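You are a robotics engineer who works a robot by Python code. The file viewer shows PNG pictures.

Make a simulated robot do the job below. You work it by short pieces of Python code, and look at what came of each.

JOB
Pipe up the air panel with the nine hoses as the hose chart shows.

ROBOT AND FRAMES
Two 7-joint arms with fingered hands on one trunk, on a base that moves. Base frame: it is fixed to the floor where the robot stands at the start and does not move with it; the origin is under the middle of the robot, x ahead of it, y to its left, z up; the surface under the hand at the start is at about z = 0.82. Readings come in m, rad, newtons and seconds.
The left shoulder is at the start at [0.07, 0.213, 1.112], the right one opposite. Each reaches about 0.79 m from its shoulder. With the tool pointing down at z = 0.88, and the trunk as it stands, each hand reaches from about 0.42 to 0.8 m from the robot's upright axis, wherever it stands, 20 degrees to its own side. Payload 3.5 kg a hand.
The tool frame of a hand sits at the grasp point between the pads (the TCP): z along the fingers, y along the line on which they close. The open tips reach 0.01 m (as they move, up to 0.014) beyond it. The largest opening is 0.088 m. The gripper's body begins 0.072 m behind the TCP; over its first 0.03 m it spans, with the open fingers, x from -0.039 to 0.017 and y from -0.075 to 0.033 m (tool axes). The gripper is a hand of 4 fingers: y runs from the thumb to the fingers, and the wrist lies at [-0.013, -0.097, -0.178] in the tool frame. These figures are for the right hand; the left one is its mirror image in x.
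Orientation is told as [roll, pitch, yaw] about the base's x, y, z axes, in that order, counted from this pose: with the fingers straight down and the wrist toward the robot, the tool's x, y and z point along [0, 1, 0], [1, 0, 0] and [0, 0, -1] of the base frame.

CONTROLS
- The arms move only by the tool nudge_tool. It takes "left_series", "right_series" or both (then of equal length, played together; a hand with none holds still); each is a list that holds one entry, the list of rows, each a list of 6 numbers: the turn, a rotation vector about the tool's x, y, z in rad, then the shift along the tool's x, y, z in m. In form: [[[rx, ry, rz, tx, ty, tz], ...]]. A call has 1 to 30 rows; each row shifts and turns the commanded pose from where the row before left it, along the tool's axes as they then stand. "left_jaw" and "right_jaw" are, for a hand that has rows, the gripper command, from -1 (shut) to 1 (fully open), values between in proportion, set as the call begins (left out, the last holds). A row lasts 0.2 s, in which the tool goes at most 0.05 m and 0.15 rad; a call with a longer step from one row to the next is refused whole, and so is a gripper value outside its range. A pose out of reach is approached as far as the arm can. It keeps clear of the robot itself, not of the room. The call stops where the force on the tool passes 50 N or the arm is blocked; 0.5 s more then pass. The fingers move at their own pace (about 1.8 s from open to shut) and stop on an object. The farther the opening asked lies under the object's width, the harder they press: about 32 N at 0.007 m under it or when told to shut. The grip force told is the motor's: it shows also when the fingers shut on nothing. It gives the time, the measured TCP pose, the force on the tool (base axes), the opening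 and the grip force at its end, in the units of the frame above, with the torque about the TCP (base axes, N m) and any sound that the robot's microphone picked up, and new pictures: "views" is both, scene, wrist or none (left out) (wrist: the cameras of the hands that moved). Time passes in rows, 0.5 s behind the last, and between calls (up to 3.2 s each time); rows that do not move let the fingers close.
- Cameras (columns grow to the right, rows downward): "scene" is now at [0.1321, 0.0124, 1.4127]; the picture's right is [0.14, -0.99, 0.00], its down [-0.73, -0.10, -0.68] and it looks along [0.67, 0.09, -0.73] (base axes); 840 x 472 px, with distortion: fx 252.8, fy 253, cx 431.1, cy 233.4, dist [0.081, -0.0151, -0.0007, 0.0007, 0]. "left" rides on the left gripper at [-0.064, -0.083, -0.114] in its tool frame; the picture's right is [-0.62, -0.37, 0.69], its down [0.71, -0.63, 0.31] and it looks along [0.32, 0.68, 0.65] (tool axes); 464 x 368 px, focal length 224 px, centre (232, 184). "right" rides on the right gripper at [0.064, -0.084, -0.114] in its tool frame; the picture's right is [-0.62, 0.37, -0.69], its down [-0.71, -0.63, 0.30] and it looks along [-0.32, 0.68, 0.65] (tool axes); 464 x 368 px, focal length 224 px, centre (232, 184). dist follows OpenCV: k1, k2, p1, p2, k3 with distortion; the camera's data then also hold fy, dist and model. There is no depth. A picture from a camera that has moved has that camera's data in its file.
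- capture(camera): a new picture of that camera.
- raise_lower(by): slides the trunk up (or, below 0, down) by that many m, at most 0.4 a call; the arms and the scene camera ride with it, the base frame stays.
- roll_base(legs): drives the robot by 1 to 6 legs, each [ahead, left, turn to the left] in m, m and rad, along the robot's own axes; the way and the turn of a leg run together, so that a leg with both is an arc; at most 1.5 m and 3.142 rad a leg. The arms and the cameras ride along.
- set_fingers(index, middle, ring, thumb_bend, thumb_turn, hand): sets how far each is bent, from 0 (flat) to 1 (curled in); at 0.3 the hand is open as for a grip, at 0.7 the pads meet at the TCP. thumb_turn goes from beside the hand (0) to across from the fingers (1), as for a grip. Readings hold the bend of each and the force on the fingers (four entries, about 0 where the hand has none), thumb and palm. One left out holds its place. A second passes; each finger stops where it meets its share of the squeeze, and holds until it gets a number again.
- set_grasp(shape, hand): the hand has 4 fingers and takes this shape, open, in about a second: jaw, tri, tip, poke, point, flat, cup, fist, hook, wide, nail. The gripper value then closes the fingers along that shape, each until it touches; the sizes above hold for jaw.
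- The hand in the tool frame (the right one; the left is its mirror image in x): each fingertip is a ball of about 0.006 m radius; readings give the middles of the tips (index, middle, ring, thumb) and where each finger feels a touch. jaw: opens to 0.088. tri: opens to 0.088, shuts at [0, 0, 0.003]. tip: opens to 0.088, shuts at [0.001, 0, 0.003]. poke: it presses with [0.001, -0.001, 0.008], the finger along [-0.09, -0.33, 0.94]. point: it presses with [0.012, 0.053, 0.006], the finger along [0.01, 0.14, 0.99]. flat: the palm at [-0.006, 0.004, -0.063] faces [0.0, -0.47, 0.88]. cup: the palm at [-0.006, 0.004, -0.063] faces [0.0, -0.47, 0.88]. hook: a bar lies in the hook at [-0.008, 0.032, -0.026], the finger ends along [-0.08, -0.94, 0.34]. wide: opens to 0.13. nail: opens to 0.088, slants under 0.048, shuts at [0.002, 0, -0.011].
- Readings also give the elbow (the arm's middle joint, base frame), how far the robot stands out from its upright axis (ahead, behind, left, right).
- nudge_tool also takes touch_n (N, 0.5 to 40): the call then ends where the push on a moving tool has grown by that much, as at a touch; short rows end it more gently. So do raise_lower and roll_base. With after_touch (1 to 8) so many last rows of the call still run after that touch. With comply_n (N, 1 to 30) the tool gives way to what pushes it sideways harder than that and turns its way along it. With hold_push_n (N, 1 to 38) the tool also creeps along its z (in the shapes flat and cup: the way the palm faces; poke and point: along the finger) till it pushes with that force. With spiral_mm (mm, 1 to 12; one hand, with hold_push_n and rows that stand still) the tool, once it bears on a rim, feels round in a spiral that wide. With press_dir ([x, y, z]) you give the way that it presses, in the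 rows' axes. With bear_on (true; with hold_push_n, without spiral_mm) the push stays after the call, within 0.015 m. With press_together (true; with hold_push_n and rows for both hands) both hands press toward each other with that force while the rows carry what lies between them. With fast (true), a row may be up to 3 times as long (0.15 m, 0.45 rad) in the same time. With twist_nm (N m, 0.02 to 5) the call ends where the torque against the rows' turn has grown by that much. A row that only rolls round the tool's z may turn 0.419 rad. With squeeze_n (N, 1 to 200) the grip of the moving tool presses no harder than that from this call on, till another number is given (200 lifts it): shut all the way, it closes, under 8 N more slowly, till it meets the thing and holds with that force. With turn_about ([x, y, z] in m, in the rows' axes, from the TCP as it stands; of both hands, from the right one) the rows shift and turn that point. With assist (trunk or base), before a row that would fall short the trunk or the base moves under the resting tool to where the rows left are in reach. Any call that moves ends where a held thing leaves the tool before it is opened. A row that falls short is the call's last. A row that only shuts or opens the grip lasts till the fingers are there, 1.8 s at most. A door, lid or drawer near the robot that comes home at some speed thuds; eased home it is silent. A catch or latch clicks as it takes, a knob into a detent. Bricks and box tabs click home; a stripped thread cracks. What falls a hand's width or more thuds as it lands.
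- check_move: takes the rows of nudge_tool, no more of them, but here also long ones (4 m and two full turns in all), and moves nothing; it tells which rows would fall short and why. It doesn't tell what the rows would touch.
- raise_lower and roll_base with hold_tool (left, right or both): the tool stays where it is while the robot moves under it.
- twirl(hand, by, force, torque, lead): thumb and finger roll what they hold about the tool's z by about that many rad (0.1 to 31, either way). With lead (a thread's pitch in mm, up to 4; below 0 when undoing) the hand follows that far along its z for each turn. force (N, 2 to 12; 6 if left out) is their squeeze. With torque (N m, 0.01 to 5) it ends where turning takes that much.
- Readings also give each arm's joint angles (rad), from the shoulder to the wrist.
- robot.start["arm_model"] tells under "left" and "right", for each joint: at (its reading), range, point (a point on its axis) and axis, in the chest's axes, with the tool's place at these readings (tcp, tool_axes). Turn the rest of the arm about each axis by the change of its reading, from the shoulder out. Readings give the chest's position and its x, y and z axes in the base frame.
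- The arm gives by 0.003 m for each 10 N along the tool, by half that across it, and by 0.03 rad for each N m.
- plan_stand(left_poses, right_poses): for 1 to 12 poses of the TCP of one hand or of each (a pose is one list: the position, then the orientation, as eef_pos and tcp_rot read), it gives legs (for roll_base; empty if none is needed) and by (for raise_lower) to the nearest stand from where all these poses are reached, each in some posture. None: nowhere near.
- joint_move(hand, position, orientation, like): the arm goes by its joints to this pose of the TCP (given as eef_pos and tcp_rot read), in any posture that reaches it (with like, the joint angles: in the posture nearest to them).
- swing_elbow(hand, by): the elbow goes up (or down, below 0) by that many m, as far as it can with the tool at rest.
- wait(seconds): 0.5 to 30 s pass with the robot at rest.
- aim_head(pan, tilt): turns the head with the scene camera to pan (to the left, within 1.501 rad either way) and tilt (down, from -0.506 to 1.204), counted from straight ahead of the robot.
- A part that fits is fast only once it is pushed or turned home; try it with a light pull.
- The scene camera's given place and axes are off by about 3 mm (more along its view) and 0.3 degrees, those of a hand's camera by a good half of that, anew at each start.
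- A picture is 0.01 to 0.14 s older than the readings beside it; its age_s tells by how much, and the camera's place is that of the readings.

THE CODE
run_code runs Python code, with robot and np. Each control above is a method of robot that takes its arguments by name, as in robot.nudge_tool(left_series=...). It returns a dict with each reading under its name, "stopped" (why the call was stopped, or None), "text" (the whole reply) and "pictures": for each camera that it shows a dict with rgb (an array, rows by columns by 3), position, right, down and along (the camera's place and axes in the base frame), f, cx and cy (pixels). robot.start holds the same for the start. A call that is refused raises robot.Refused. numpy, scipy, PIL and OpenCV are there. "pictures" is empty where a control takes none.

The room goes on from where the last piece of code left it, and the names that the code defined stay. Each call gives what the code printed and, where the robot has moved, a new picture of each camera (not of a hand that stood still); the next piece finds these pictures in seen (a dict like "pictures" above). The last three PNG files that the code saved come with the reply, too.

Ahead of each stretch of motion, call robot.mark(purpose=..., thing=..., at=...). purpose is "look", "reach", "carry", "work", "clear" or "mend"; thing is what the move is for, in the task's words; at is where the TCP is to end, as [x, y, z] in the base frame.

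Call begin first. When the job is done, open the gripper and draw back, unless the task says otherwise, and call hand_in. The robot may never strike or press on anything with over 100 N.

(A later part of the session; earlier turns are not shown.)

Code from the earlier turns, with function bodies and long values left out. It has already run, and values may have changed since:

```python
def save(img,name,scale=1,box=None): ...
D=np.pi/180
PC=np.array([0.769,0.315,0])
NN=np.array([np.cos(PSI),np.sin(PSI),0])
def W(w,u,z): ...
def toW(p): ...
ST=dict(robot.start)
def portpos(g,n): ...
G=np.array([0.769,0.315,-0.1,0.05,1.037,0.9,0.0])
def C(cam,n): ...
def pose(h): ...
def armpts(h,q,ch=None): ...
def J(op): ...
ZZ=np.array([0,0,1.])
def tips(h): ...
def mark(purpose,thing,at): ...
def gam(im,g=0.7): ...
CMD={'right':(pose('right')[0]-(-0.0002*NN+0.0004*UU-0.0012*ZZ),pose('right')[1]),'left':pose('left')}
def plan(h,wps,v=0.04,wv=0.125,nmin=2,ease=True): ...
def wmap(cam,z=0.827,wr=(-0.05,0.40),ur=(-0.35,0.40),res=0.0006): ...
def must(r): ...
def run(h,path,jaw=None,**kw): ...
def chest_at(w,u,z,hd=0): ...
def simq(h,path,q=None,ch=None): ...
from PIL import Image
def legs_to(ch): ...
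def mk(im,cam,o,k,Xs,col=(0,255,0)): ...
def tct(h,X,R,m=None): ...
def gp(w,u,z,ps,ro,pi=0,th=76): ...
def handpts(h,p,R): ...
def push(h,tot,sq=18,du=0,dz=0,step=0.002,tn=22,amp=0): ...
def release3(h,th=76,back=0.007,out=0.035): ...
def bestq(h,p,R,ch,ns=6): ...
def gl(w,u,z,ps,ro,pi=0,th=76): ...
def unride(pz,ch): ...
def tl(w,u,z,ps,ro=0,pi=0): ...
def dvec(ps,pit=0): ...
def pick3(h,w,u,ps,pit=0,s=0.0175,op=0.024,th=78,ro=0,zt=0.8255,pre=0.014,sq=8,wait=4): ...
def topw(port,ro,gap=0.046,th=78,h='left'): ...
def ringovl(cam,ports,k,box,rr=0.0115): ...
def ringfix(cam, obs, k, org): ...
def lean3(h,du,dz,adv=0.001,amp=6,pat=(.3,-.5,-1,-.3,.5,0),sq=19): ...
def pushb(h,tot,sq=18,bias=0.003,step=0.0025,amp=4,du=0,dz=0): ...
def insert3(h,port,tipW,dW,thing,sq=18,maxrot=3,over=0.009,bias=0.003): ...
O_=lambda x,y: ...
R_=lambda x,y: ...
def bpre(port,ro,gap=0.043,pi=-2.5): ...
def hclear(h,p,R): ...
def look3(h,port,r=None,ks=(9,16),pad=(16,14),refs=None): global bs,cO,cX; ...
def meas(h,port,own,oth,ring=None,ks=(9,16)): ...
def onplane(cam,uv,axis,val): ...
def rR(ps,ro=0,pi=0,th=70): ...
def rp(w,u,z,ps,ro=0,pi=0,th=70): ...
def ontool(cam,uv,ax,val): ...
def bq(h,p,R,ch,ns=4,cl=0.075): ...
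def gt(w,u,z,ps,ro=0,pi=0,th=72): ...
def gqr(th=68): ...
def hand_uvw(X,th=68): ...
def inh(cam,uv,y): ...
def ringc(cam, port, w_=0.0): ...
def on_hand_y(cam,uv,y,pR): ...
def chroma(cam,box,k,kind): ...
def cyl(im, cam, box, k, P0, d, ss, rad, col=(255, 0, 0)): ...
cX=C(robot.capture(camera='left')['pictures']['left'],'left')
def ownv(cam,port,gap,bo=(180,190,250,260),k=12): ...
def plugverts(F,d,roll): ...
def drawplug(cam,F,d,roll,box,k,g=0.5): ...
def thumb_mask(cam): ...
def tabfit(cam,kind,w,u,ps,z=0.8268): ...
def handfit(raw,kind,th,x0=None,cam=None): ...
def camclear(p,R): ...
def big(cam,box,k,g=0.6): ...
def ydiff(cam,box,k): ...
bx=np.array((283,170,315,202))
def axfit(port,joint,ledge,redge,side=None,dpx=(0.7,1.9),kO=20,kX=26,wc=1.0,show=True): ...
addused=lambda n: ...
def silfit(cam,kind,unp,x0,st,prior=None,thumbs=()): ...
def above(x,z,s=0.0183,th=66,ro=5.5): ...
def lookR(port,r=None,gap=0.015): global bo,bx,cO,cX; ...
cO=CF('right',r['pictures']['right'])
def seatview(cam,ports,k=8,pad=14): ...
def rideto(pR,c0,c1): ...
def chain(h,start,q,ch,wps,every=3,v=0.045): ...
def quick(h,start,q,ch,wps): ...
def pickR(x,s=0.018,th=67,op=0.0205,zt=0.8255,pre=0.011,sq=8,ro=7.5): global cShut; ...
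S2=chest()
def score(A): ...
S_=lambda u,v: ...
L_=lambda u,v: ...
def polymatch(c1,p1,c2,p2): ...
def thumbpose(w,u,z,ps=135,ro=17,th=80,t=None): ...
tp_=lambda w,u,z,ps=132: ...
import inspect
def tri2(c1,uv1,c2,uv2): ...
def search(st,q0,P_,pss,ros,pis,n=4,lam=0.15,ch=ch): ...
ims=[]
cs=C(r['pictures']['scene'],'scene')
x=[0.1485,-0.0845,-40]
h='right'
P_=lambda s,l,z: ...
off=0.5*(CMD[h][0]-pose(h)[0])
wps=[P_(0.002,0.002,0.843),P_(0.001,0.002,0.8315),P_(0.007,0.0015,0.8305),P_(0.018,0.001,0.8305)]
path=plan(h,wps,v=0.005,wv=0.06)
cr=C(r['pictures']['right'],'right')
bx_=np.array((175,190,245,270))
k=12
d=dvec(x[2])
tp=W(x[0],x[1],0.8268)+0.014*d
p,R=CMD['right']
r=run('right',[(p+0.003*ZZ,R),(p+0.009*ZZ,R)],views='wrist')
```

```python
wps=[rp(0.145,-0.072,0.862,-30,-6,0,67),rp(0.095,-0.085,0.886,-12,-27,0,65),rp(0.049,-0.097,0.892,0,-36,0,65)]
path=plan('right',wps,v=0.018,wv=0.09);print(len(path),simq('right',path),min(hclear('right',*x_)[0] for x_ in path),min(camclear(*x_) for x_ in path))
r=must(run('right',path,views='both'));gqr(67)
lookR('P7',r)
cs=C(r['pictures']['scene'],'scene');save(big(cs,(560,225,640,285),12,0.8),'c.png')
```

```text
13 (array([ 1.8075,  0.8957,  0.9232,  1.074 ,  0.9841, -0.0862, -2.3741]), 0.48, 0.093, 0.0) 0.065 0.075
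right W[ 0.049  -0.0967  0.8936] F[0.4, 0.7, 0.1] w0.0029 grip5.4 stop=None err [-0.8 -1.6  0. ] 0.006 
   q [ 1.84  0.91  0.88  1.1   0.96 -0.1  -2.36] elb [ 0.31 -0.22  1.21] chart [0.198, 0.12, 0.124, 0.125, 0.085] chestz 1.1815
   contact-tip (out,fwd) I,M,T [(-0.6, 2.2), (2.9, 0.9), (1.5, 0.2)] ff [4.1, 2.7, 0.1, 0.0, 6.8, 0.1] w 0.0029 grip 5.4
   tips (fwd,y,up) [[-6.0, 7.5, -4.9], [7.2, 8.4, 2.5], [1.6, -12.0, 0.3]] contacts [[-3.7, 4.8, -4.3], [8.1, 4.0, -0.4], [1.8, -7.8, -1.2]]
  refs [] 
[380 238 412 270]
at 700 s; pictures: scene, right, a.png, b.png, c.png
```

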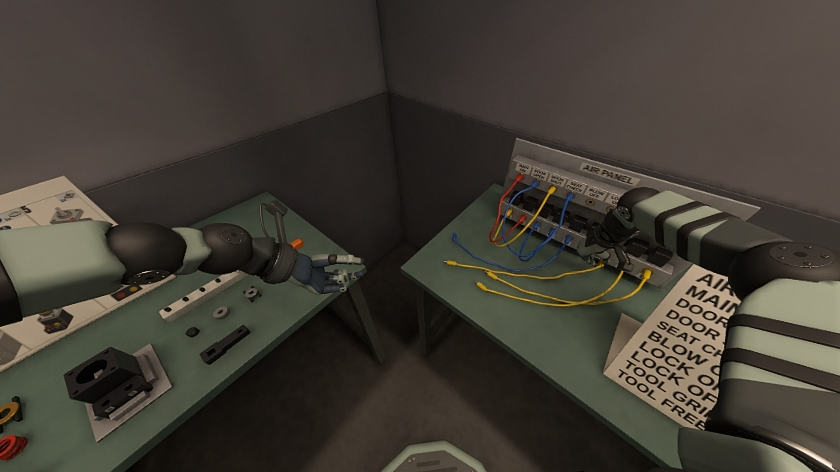

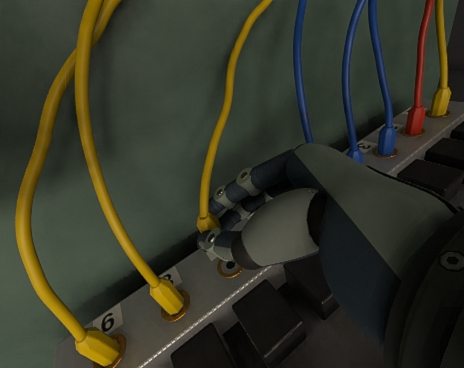

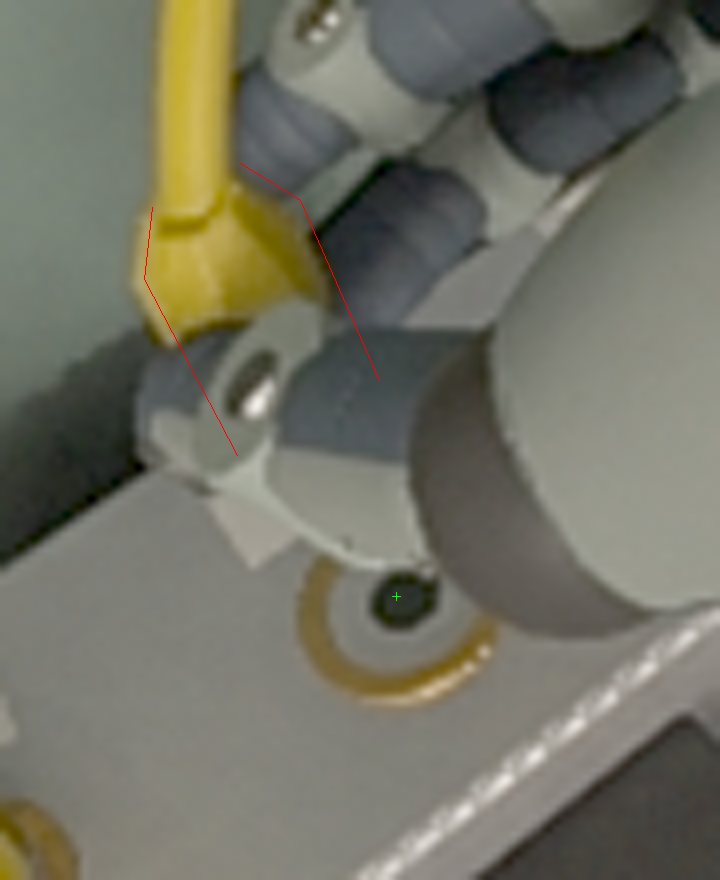

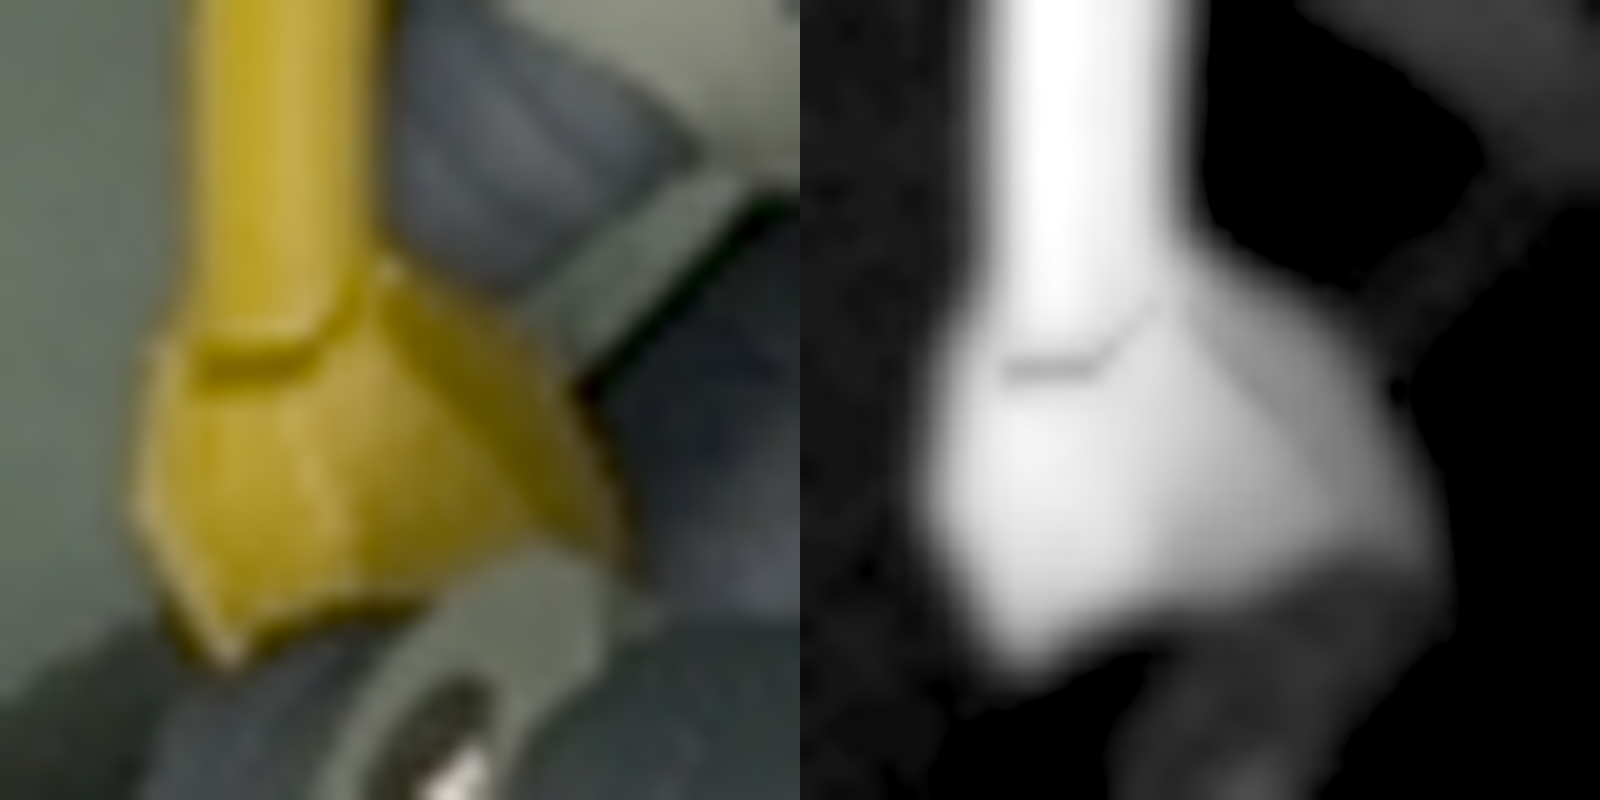

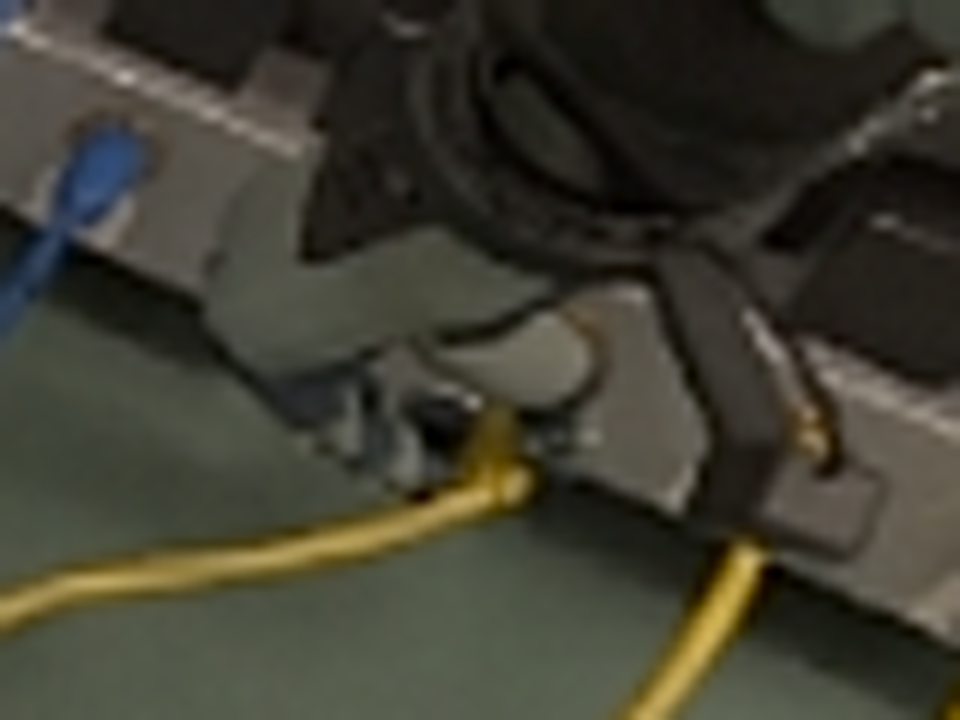

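```python
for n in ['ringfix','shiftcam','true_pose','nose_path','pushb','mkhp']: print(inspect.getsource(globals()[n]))
t0,d0=axfit('P7',joint=(278,315),ledge=[(140,530),(200,645)],redge=[(570,370),(622,485)])
save(big(cX,bx+[-15,-15,15,15],14,0.8),'b.png')
```

```text
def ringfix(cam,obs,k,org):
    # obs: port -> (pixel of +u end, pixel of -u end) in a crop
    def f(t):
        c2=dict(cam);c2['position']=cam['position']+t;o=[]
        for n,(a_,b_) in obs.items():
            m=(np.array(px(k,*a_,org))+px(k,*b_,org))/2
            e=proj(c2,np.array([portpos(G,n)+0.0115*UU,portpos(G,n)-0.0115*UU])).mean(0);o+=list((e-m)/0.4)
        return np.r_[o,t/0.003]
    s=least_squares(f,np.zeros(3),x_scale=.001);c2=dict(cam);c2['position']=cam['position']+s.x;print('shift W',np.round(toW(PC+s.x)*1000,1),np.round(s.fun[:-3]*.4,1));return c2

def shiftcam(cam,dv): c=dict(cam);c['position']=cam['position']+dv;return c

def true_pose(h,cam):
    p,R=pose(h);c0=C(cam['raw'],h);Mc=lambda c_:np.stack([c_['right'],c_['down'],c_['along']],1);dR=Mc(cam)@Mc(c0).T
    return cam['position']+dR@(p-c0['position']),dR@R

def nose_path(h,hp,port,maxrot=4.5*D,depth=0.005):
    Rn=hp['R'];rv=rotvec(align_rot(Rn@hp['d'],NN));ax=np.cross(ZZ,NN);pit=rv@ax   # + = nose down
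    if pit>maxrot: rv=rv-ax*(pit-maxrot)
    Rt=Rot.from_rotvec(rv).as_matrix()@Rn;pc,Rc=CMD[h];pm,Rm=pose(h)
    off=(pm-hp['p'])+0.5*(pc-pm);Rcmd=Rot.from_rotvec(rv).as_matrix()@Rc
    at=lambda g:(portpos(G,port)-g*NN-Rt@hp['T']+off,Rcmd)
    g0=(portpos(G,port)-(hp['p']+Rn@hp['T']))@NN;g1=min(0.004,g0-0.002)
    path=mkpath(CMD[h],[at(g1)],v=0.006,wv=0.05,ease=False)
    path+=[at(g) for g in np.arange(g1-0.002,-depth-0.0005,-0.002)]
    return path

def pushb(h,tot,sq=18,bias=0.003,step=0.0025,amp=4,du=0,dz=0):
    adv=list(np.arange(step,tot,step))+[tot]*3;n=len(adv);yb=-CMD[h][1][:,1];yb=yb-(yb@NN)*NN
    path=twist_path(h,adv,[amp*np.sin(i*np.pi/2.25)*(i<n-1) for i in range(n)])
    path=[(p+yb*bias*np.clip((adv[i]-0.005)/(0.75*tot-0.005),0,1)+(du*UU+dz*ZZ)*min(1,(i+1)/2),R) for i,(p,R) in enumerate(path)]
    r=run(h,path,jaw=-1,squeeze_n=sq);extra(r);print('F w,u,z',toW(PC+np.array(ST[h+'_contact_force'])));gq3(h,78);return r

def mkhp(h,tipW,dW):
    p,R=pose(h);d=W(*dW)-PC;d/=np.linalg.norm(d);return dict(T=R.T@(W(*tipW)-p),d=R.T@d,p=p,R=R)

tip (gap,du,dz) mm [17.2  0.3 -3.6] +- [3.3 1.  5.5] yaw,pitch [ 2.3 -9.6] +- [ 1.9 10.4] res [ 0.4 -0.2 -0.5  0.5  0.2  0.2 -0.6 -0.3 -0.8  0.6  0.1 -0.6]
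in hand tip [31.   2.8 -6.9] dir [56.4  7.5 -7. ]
at 700 s; pictures: a.png, b.png
```

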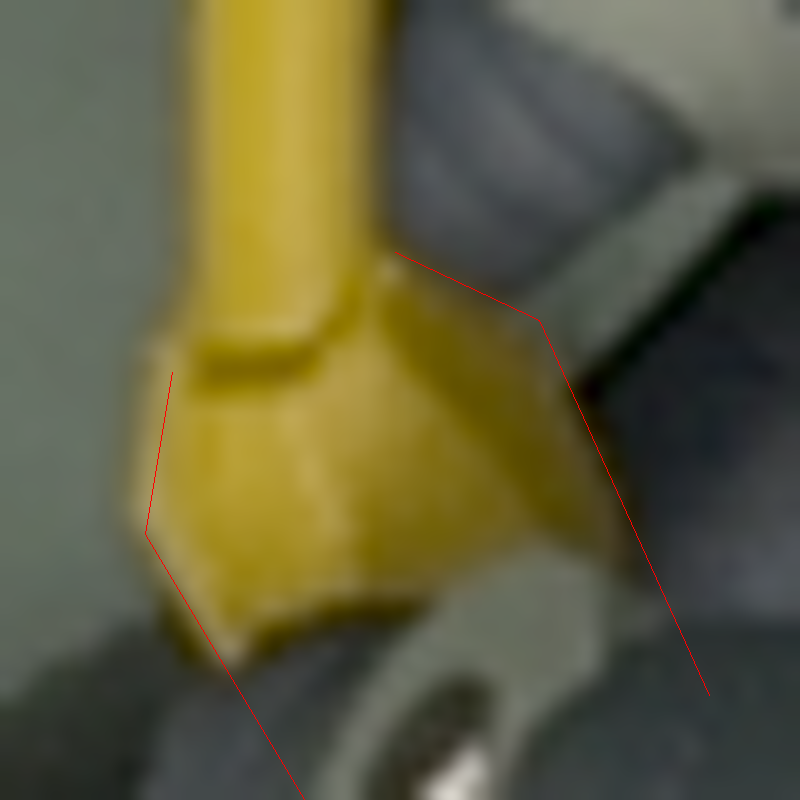

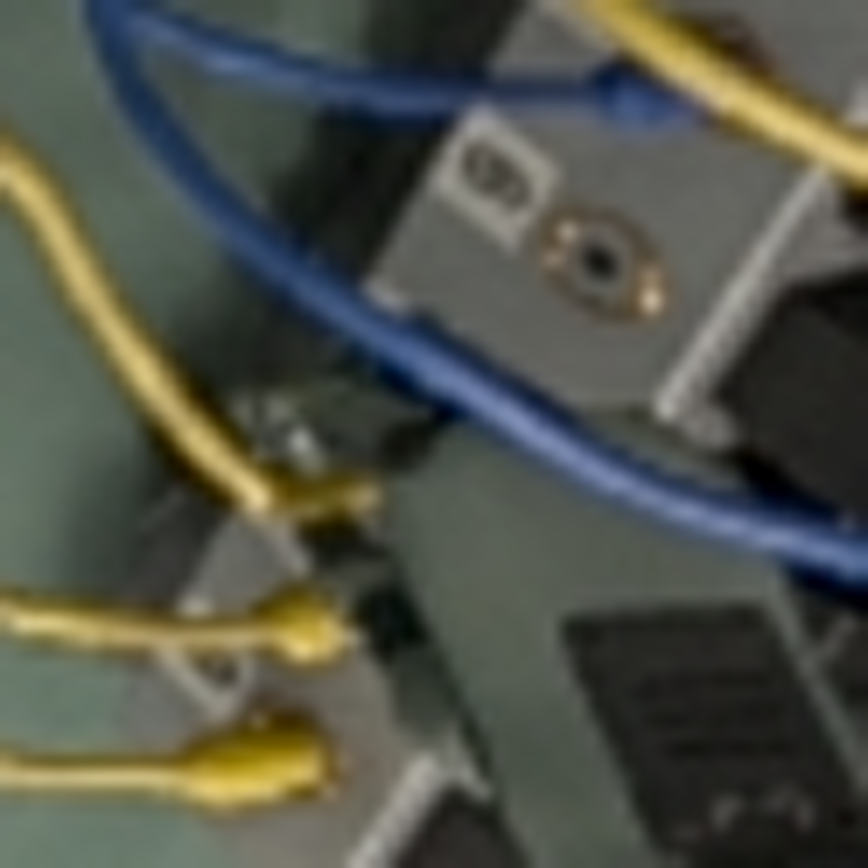

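```python
src=inspect.getsource(axfit).replace('def axfit(','def axfit2(').replace("show=True):","show=True,prior=(0.0,-5.5,1.2,1.5)):").replace("        return np.r_[o,wc*","        th=66*D;B=np.stack([[-np.sin(th),0,np.cos(th)],[0,1,0],[-np.cos(th),0,-np.sin(th)]],1);ih=(Rt.T@(tp-pt)-TRI*[1,0,1])@B*1000;o=o+[(ih[1]-prior[0])/prior[2],(ih[2]-prior[1])/prior[3]]\n        return np.r_[o,wc*")
exec(src)
cO=ringfix(cO,{'P7':((404,600),(404,600))},8,(180,190))
t0,d0=axfit2('P7',joint=(278,315),ledge=[(140,530),(200,645)],redge=[(570,370),(622,485)])
print(t0,d0)
tp=W(*t0);d=W(*d0)-PC
b_=np.array((585,245,625,280));im=cyl(big(cs,b_,22,0.7),cs,b_,22,tp,d,[-0.0445,-0.038,-0.014,-0.014,0],[0.004,0.0073,0.0073,0.003,0.003]);save(mk(im,cs,b_[:2],22,[portpos(G,'P7')]),'b.png')
b_=bx+[-8,-8,8,8];im=cyl(big(cX,b_,18,0.7),cX,b_,18,tp,d,[-0.0445,-0.038,-0.014,-0.014,0],[0.004,0.0073,0.0073,0.003,0.003]);save(mk(im,cX,b_[:2],18,[portpos(G,'P7'),portpos(G,'P6')]),'c.png')
```

```text
shift W [ 0.4 -0.6 -0.7] [-0. -0.]
tip (gap,du,dz) mm [16.3 -1.  -1.5] +- [1.1 0.8 1.3] yaw,pitch [ 1.1 -4.7] +- [1.3 2.5] res [ 0.6 -0.3 -0.3  0.3  0.2  0.3  0.5  0.3 -0.9  0.  -1.1  0.6  0.1 -0.3]
in hand tip [32.3  0.6 -5. ] dir [57.   3.8 -3.9]
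[ 0.0163 -0.101   0.8869] [-0.9964  0.0195 -0.0822]
at 700 s; pictures: a.png, b.png, c.png
```

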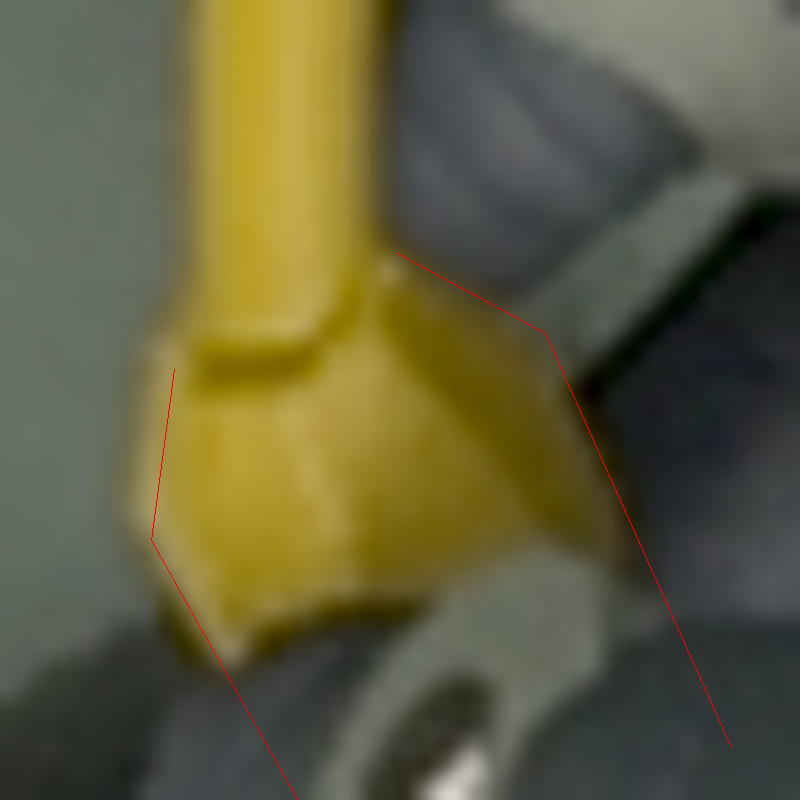

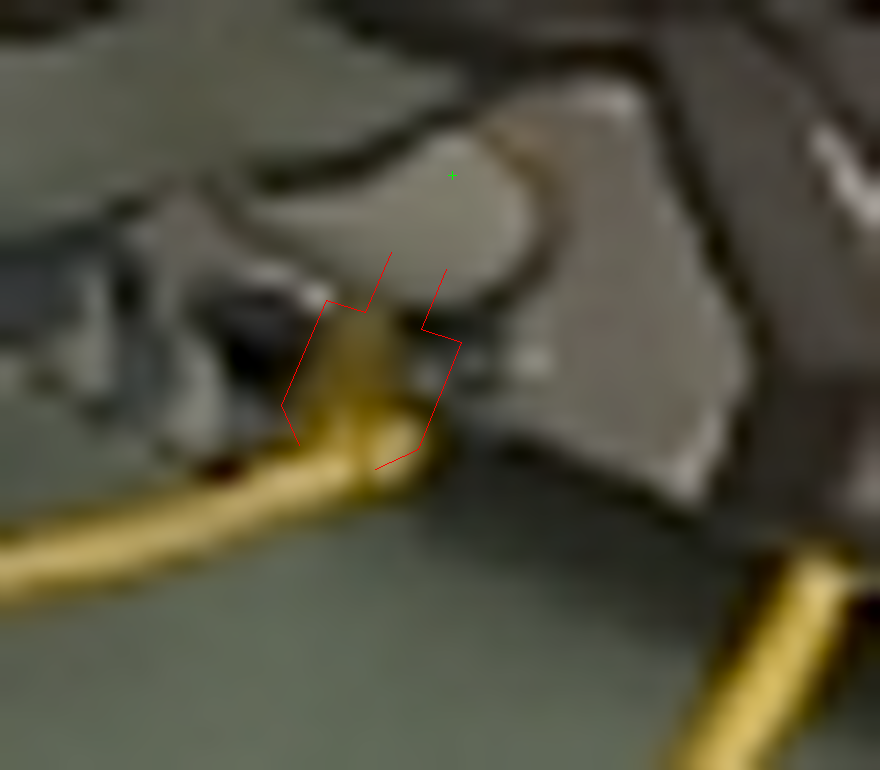

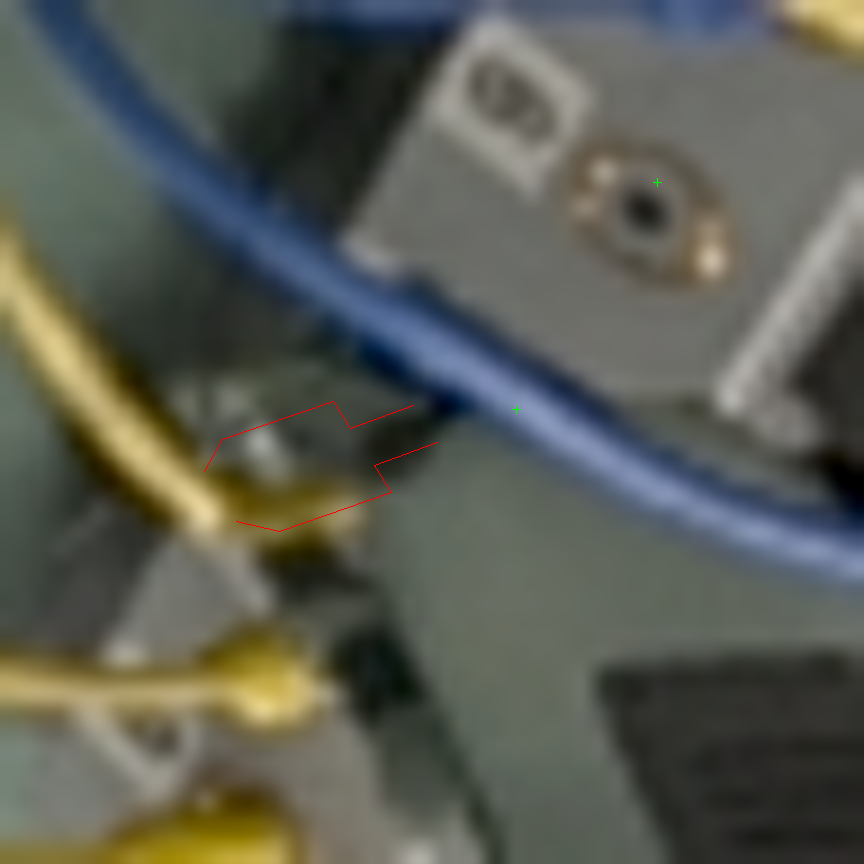

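```python
mark('carry','yellow hose plug into port 7',pose('right')[0]+0.02*NN)
hp,ok=insert3('right','P7',t0,d0,'yellow hose plug into port 7');print('OK',ok)
```

```text
T [-0.0264  0.0005  0.0209] d [-0.882  0.066  0.466]
right W[ 0.0302 -0.0956  0.8917] F[-2.9, 0.5, -0.5] w0.0030 grip8.2 stop=None err [ 0.9 -1.1 -0.7] 0.006 
   q [ 1.81  0.88  0.86  1.06  0.9  -0.05 -2.34] elb [ 0.31 -0.21  1.21] chart [0.196, 0.117, 0.126, 0.129, 0.095] chestz 1.1817
   gq3 (out,fwd) [(1.1, -0.3), (3.5, 0.3), (1.0, 1.2)] ff [5.0, 2.8, 0.0, 0.0, 7.0, 0.1] tips [[7.7, 7.5, 4.7], [-7.3, 8.4, 3.0], [-1.3, -12.0, 2.8]] w 0.003 grip 8.2
tip now [-0.0028 -0.1005  0.8876]
right W[ 0.0162 -0.0961  0.8945] F[-16.5, 1.9, 1.1] w0.0014 grip18.2 stop=None err [ 6.6  0.5 -0.1] 0.014 
   q [ 1.73  0.83  0.91  0.88  0.91 -0.12 -2.42] elb [ 0.3  -0.2   1.21] chart [0.194, 0.121, 0.133, 0.136, 0.101] chestz 1.1869
   >> heard: snap
   extra: ['heard: snap']
F w,u,z [16.6085  0.1319  1.1   ]
   gq3 (out,fwd) [(-0.2, -2.0), (3.7, 4.7), (-0.1, 0.7)] ff [12.9, 10.3, 0.1, 0.1, 21.4, 0.0] tips [[13.4, 7.3, 4.8], [-4.3, 8.5, 3.0], [1.6, -9.8, 2.8]] w 0.0014 grip 18.2
tip now [-0.0169 -0.101   0.8902]
OK True
at 704 s; pictures: scene, right
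```

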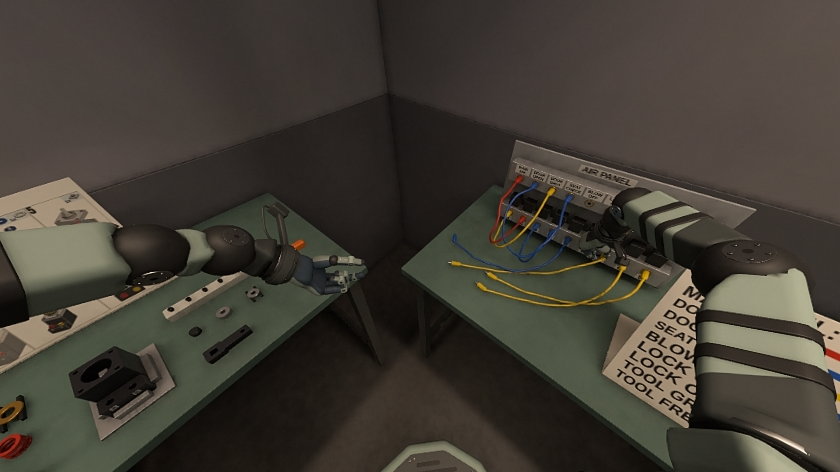

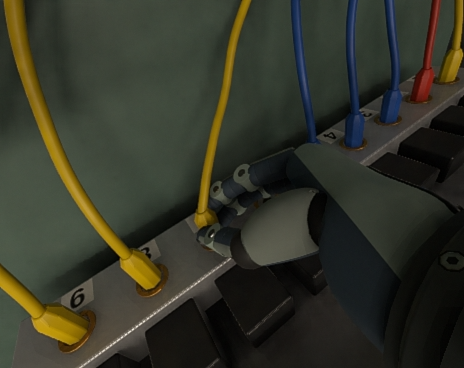

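```python
path=release3('right',115);mark('clear','yellow hose plug in port 7',path[-1][0])
r=run('right',path,jaw=J(0.0215),views='both'); addused('P7')
seatview(r['pictures']['right'],['P7','P8','P9'])
```

```text
right W[ 0.0321 -0.0778  0.9279] F[-0.2, -0.1, -0.3] w0.0216 grip0.0 stop=None err [-0.9 -2.3 -0.9] 0.004 
   q [ 1.86  0.86  0.92  1.05  1.   -0.04 -2.35] elb [ 0.31 -0.21  1.23] chart [0.208, 0.149, 0.15, 0.148, 0.103] chestz 1.1874
at 706 s; pictures: scene, right
```

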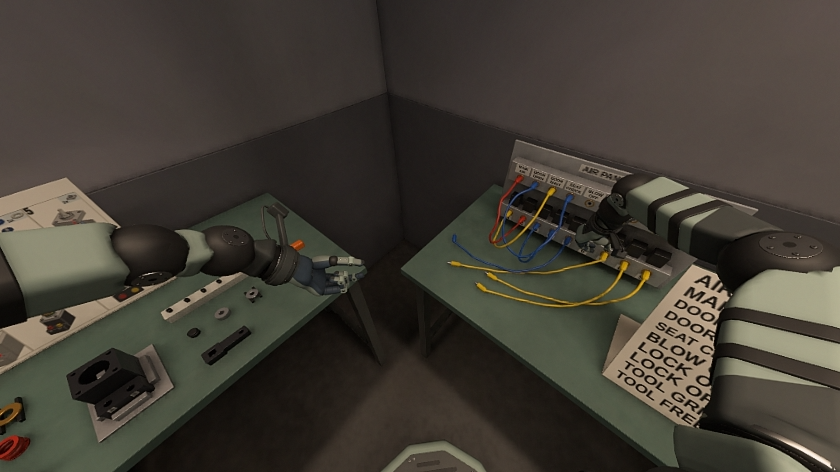

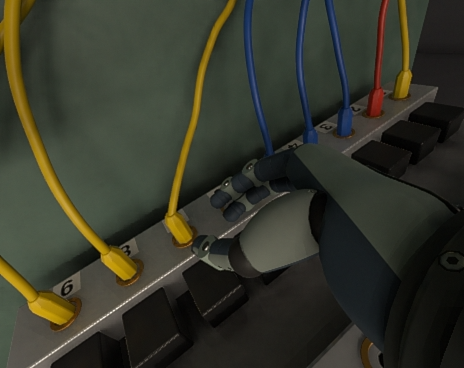

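```python
cr=C(r['pictures']['right'],'right');save(seatview(cr,['P7','P8'],k=9),'a.png')
cs=C(r['pictures']['scene'],'scene');Image.fromarray(wmap(cs,wr=(-0.05,0.42),ur=(-0.30,0.40),res=0.0006)).save('c.png')
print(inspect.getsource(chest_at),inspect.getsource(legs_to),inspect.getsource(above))
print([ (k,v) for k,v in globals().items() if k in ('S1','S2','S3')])
print(ST['left_joint angles'],toW(pose('left')[0]))
```

```text
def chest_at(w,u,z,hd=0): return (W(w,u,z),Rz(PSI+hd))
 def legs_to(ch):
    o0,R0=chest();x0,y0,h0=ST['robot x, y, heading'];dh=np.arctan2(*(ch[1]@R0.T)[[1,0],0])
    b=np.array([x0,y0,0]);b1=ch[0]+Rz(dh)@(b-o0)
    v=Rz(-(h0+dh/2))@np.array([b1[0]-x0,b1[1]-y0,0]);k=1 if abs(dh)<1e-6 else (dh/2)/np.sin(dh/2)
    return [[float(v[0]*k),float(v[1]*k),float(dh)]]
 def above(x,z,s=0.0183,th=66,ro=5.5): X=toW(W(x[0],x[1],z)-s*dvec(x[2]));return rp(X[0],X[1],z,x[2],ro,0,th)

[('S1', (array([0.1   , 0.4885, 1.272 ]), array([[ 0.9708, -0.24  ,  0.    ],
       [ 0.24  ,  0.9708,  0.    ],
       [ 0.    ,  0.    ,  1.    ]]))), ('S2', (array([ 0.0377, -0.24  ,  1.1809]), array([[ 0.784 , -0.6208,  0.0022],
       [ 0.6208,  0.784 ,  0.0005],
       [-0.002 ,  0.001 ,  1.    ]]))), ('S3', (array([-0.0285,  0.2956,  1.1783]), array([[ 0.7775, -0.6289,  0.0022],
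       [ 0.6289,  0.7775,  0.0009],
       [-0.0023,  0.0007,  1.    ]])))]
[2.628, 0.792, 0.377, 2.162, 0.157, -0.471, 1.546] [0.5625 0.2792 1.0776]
at 706 s; pictures: a.png, c.png
```

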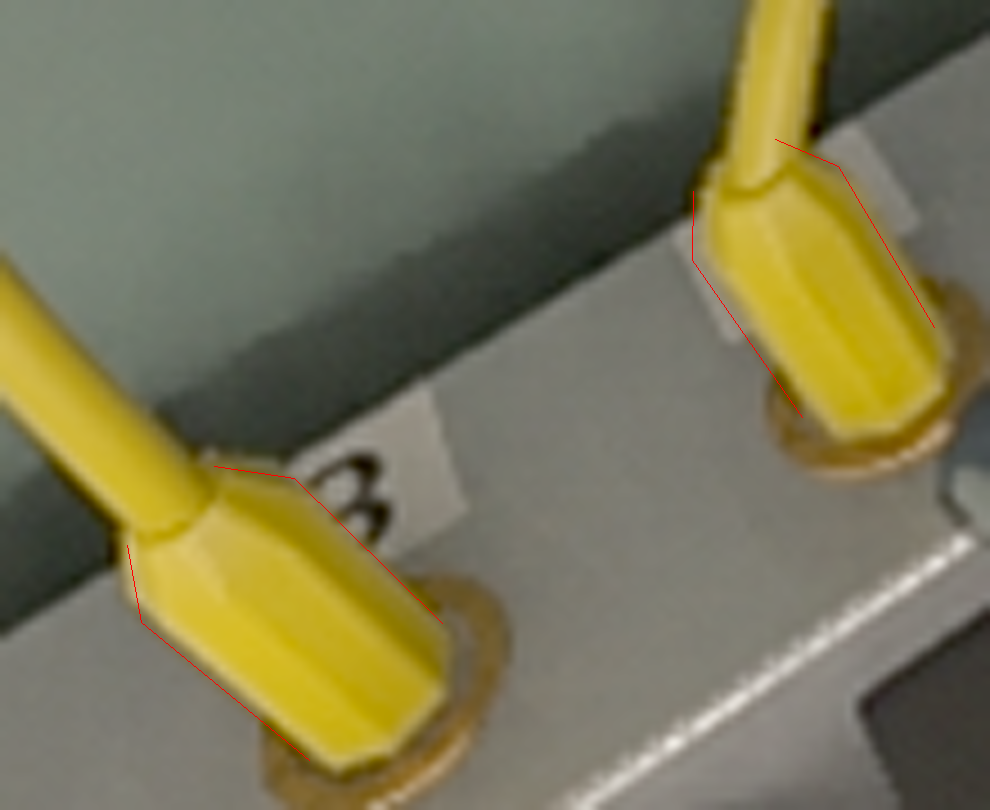

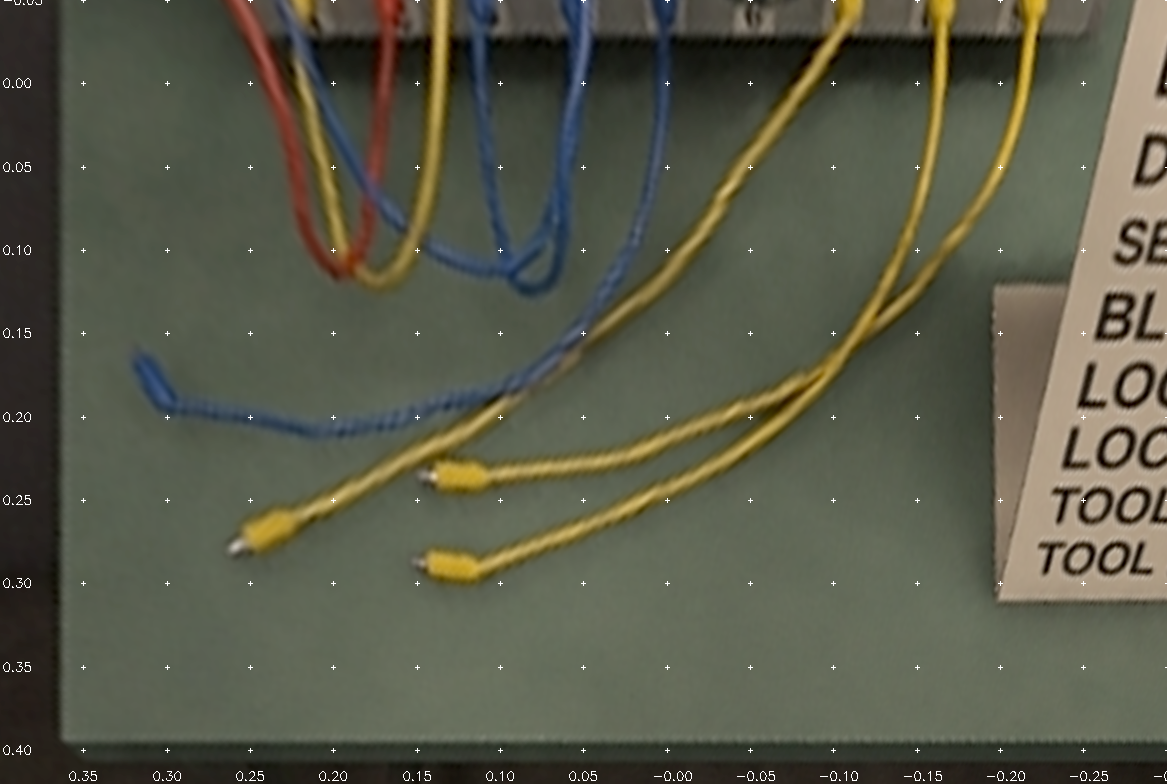

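```python
qT=np.array([2.14,1.86,1.68,1.84,1.01,-0.37,-2.34]);p,R,pts,cam=armpts('right',qT,S2)
Wv=lambda v:np.round(toW(PC+v),2)
print(toW(p),'x',Wv(R[:,0]),'y',Wv(R[:,1]),'z',Wv(R[:,2]),'plug',Wv(R@np.array([-np.sin(67*D),0,np.cos(67*D)])))
for th in (62,67,70,73,76,80):
    for ro in (-20,-36):
        p,R=rp(0.016,-0.05,0.892,0,ro,0,th);Wp=toW(handpts('right',p,R));m=Wp[:,2]>0.91
        print(th,ro,'min w',np.round(Wp[m][Wp[m][:,0].argmin()],3),'above 1.0:',np.round(Wp[Wp[:,2]>0.99][:,0].min(),3))
save(gam(cs['rgb'],0.8),'a.png',2)
```

```text
[ 0.0267 -0.6757  1.1753] x [ 0.8   0.17 -0.58] y [0.11 0.9  0.42] z [-0.59  0.4  -0.7 ] plug [-0.97 -0.    0.26]
62 -20 min w [-0.001 -0.032  0.94 ] above 1.0: 0.016
62 -36 min w [-0.001 -0.019  0.933] above 1.0: 0.016
67 -20 min w [-0.006  0.005  0.925] above 1.0: 0.009
67 -36 min w [-0.006 -0.02   0.932] above 1.0: 0.009
70 -20 min w [-0.008 -0.033  0.938] above 1.0: 0.005
70 -36 min w [-0.008 -0.021  0.931] above 1.0: 0.005
73 -20 min w [-0.011 -0.033  0.936] above 1.0: 0.0
73 -36 min w [-0.011 -0.006  0.918] above 1.0: 0.0
76 -20 min w [-0.013 -0.034  0.935] above 1.0: -0.004
76 -36 min w [-0.013 -0.039  0.941] above 1.0: -0.004
80 -20 min w [-0.016 -0.016  0.926] above 1.0: -0.01
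80 -36 min w [-0.016 -0.04   0.939] above 1.0: -0.01
at 706 s; pictures: a.png
```

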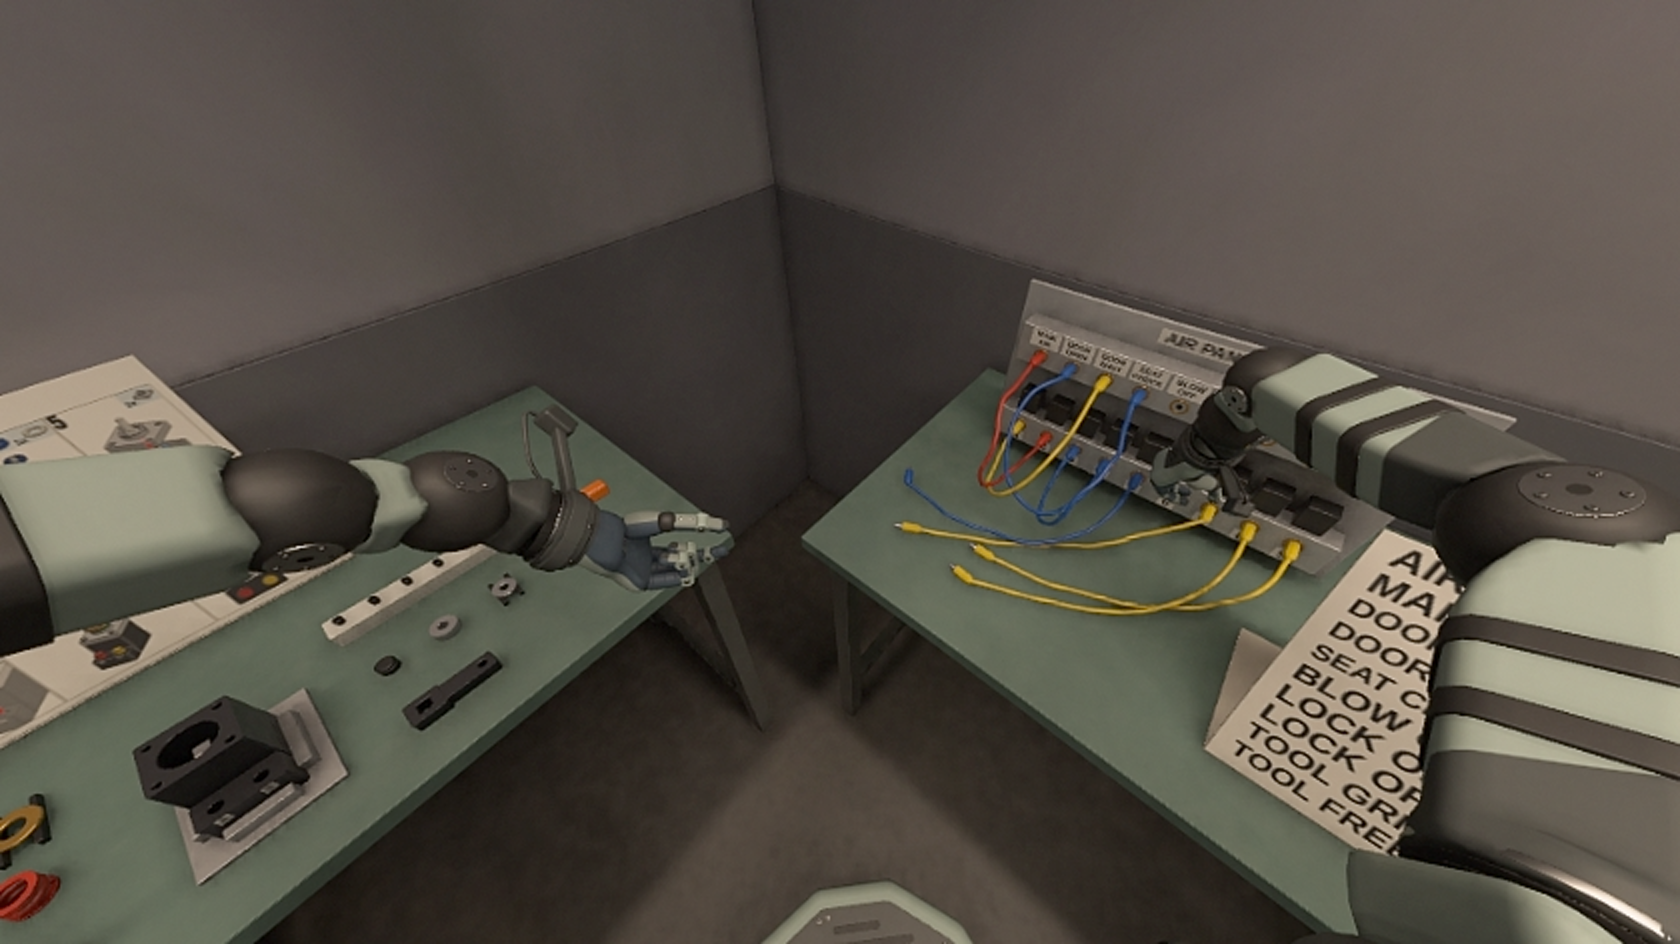

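```python
import time
t0_=time.time()
for stn in [(0.69,0.095,1.27,19),(0.70,0.0,1.27,19),(0.70,0.0,1.27,30),(0.70,0.05,1.22,10),(0.70,-0.05,1.3,10)]:
    ch=chest_at(stn[0],stn[1],stn[2],stn[3]*D);print(stn)
    for nm,pR in [('T5r70',topw('T5',70,0.02,78,'right')),('T7r40',topw('T7',40,0.02,78,'right')),('T9r70',topw('T9',70,0.02,78,'right')),('P6',rp(0.018,-0.05,0.892,0,-25,0,65)),('pickB',rp(0.32,-0.1,0.826,-85,7.5,0,67)),('pickY',gp(0.268,0.238,0.826,115,0,0,78))]:
        print('  ',nm,bq('right',*pR,ch,ns=3,cl=0.06))
print(time.time()-t0_)
```

```text
(0.69, 0.095, 1.27, 19)
   T5r70 None
   T7r40 (array([ 2.18,  0.69,  0.33,  1.33,  0.69, -0.5 ,  1.13]), 0.78, 0.171)
   T9r70 (array([ 1.1 ,  0.77, -2.1 ,  0.22,  1.2 ,  1.69, -0.87]), 0.19, 0.061)
   P6 (array([ 1.81,  0.52,  0.3 ,  1.26,  0.12, -0.22, -2.02]), 0.93, 0.137)
   pickB None
   pickY (array([ 1.14,  0.42,  1.27,  1.73,  0.46,  0.9 , -0.79]), 0.79, 0.178)
(0.7, 0.0, 1.27, 19)
   T5r70 (array([ 0.89, -0.18, -2.39,  1.28,  0.3 ,  1.83, -1.25]), 0.18, 0.095)
   T7r40 (array([ 2.1 ,  0.47,  0.39,  1.28,  0.64, -0.53,  1.35]), 0.82, 0.171)
   T9r70 None
   P6 (array([ 1.63,  0.44,  0.77,  1.06,  0.5 , -0.18, -2.18]), 0.83, 0.131)
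   pickB (array([ 0.85,  0.77,  1.19,  2.12,  0.04,  1.83, -1.28]), 0.18, 0.181)
   pickY (array([ 0.86,  0.17,  1.7 ,  1.37,  0.47,  0.95, -1.21]), 0.57, 0.178)
(0.7, 0.0, 1.27, 30)
   T5r70 None
   T7r40 None
   T9r70 None
   P6 (array([ 1.84,  0.61,  0.34,  1.34,  0.22, -0.12, -1.94]), 1.01, 0.137)
   pickB (array([ 1.33, -0.38,  0.15,  2.14,  1.41,  0.56,  1.61]), 0.02, 0.246)
   pickY (array([ 0.83,  0.4 ,  1.74,  1.57,  0.49,  1.03, -1.08]), 0.81, 0.15)
(0.7, 0.05, 1.22, 10)
   T5r70 (array([ 1.04, -0.19, -2.4 ,  1.11,  0.44,  1.88, -1.14]), 0.12, 0.088)
   T7r40 None
   T9r70 (array([ 1.35,  0.56, -2.42,  0.12,  1.1 ,  1.57, -0.79]), 0.08, 0.065)
   P6 (array([ 1.71,  0.31,  0.75,  1.  ,  0.53, -0.33, -2.23]), 0.71, 0.132)
   pickB (array([ 0.98,  0.86,  1.19,  2.28,  0.04,  1.78, -1.45]), 0.23, 0.199)
   pickY (array([ 0.88,  0.15,  1.81,  1.52,  0.72,  0.99, -1.17]), 0.56, 0.173)
(0.7, -0.05, 1.3, 10)
   T5r70 None
   T7r40 (array([ 1.57, -0.09, -1.41,  0.16, -1.35, -0.13, -2.95]), 0.06, 0.171)
   T9r70 (array([ 0.98,  0.03, -2.22,  0.9 ,  0.65,  1.78, -1.2 ]), 0.23, 0.062)
   P6 (array([ 1.38, -0.11,  0.46,  0.39,  0.31, -0.55, -1.92]), 0.3, 0.126)
   pickB (array([ 0.83,  0.44,  1.21,  1.84, -0.05,  1.77, -1.46]), 0.24, 0.2)
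   pickY (array([ 0.77, -0.28,  1.77,  0.78,  0.23,  0.75, -1.65]), 0.12, 0.255)
2.7234926223754883
at 706 s; pictures: none, as the robot has not moved
```

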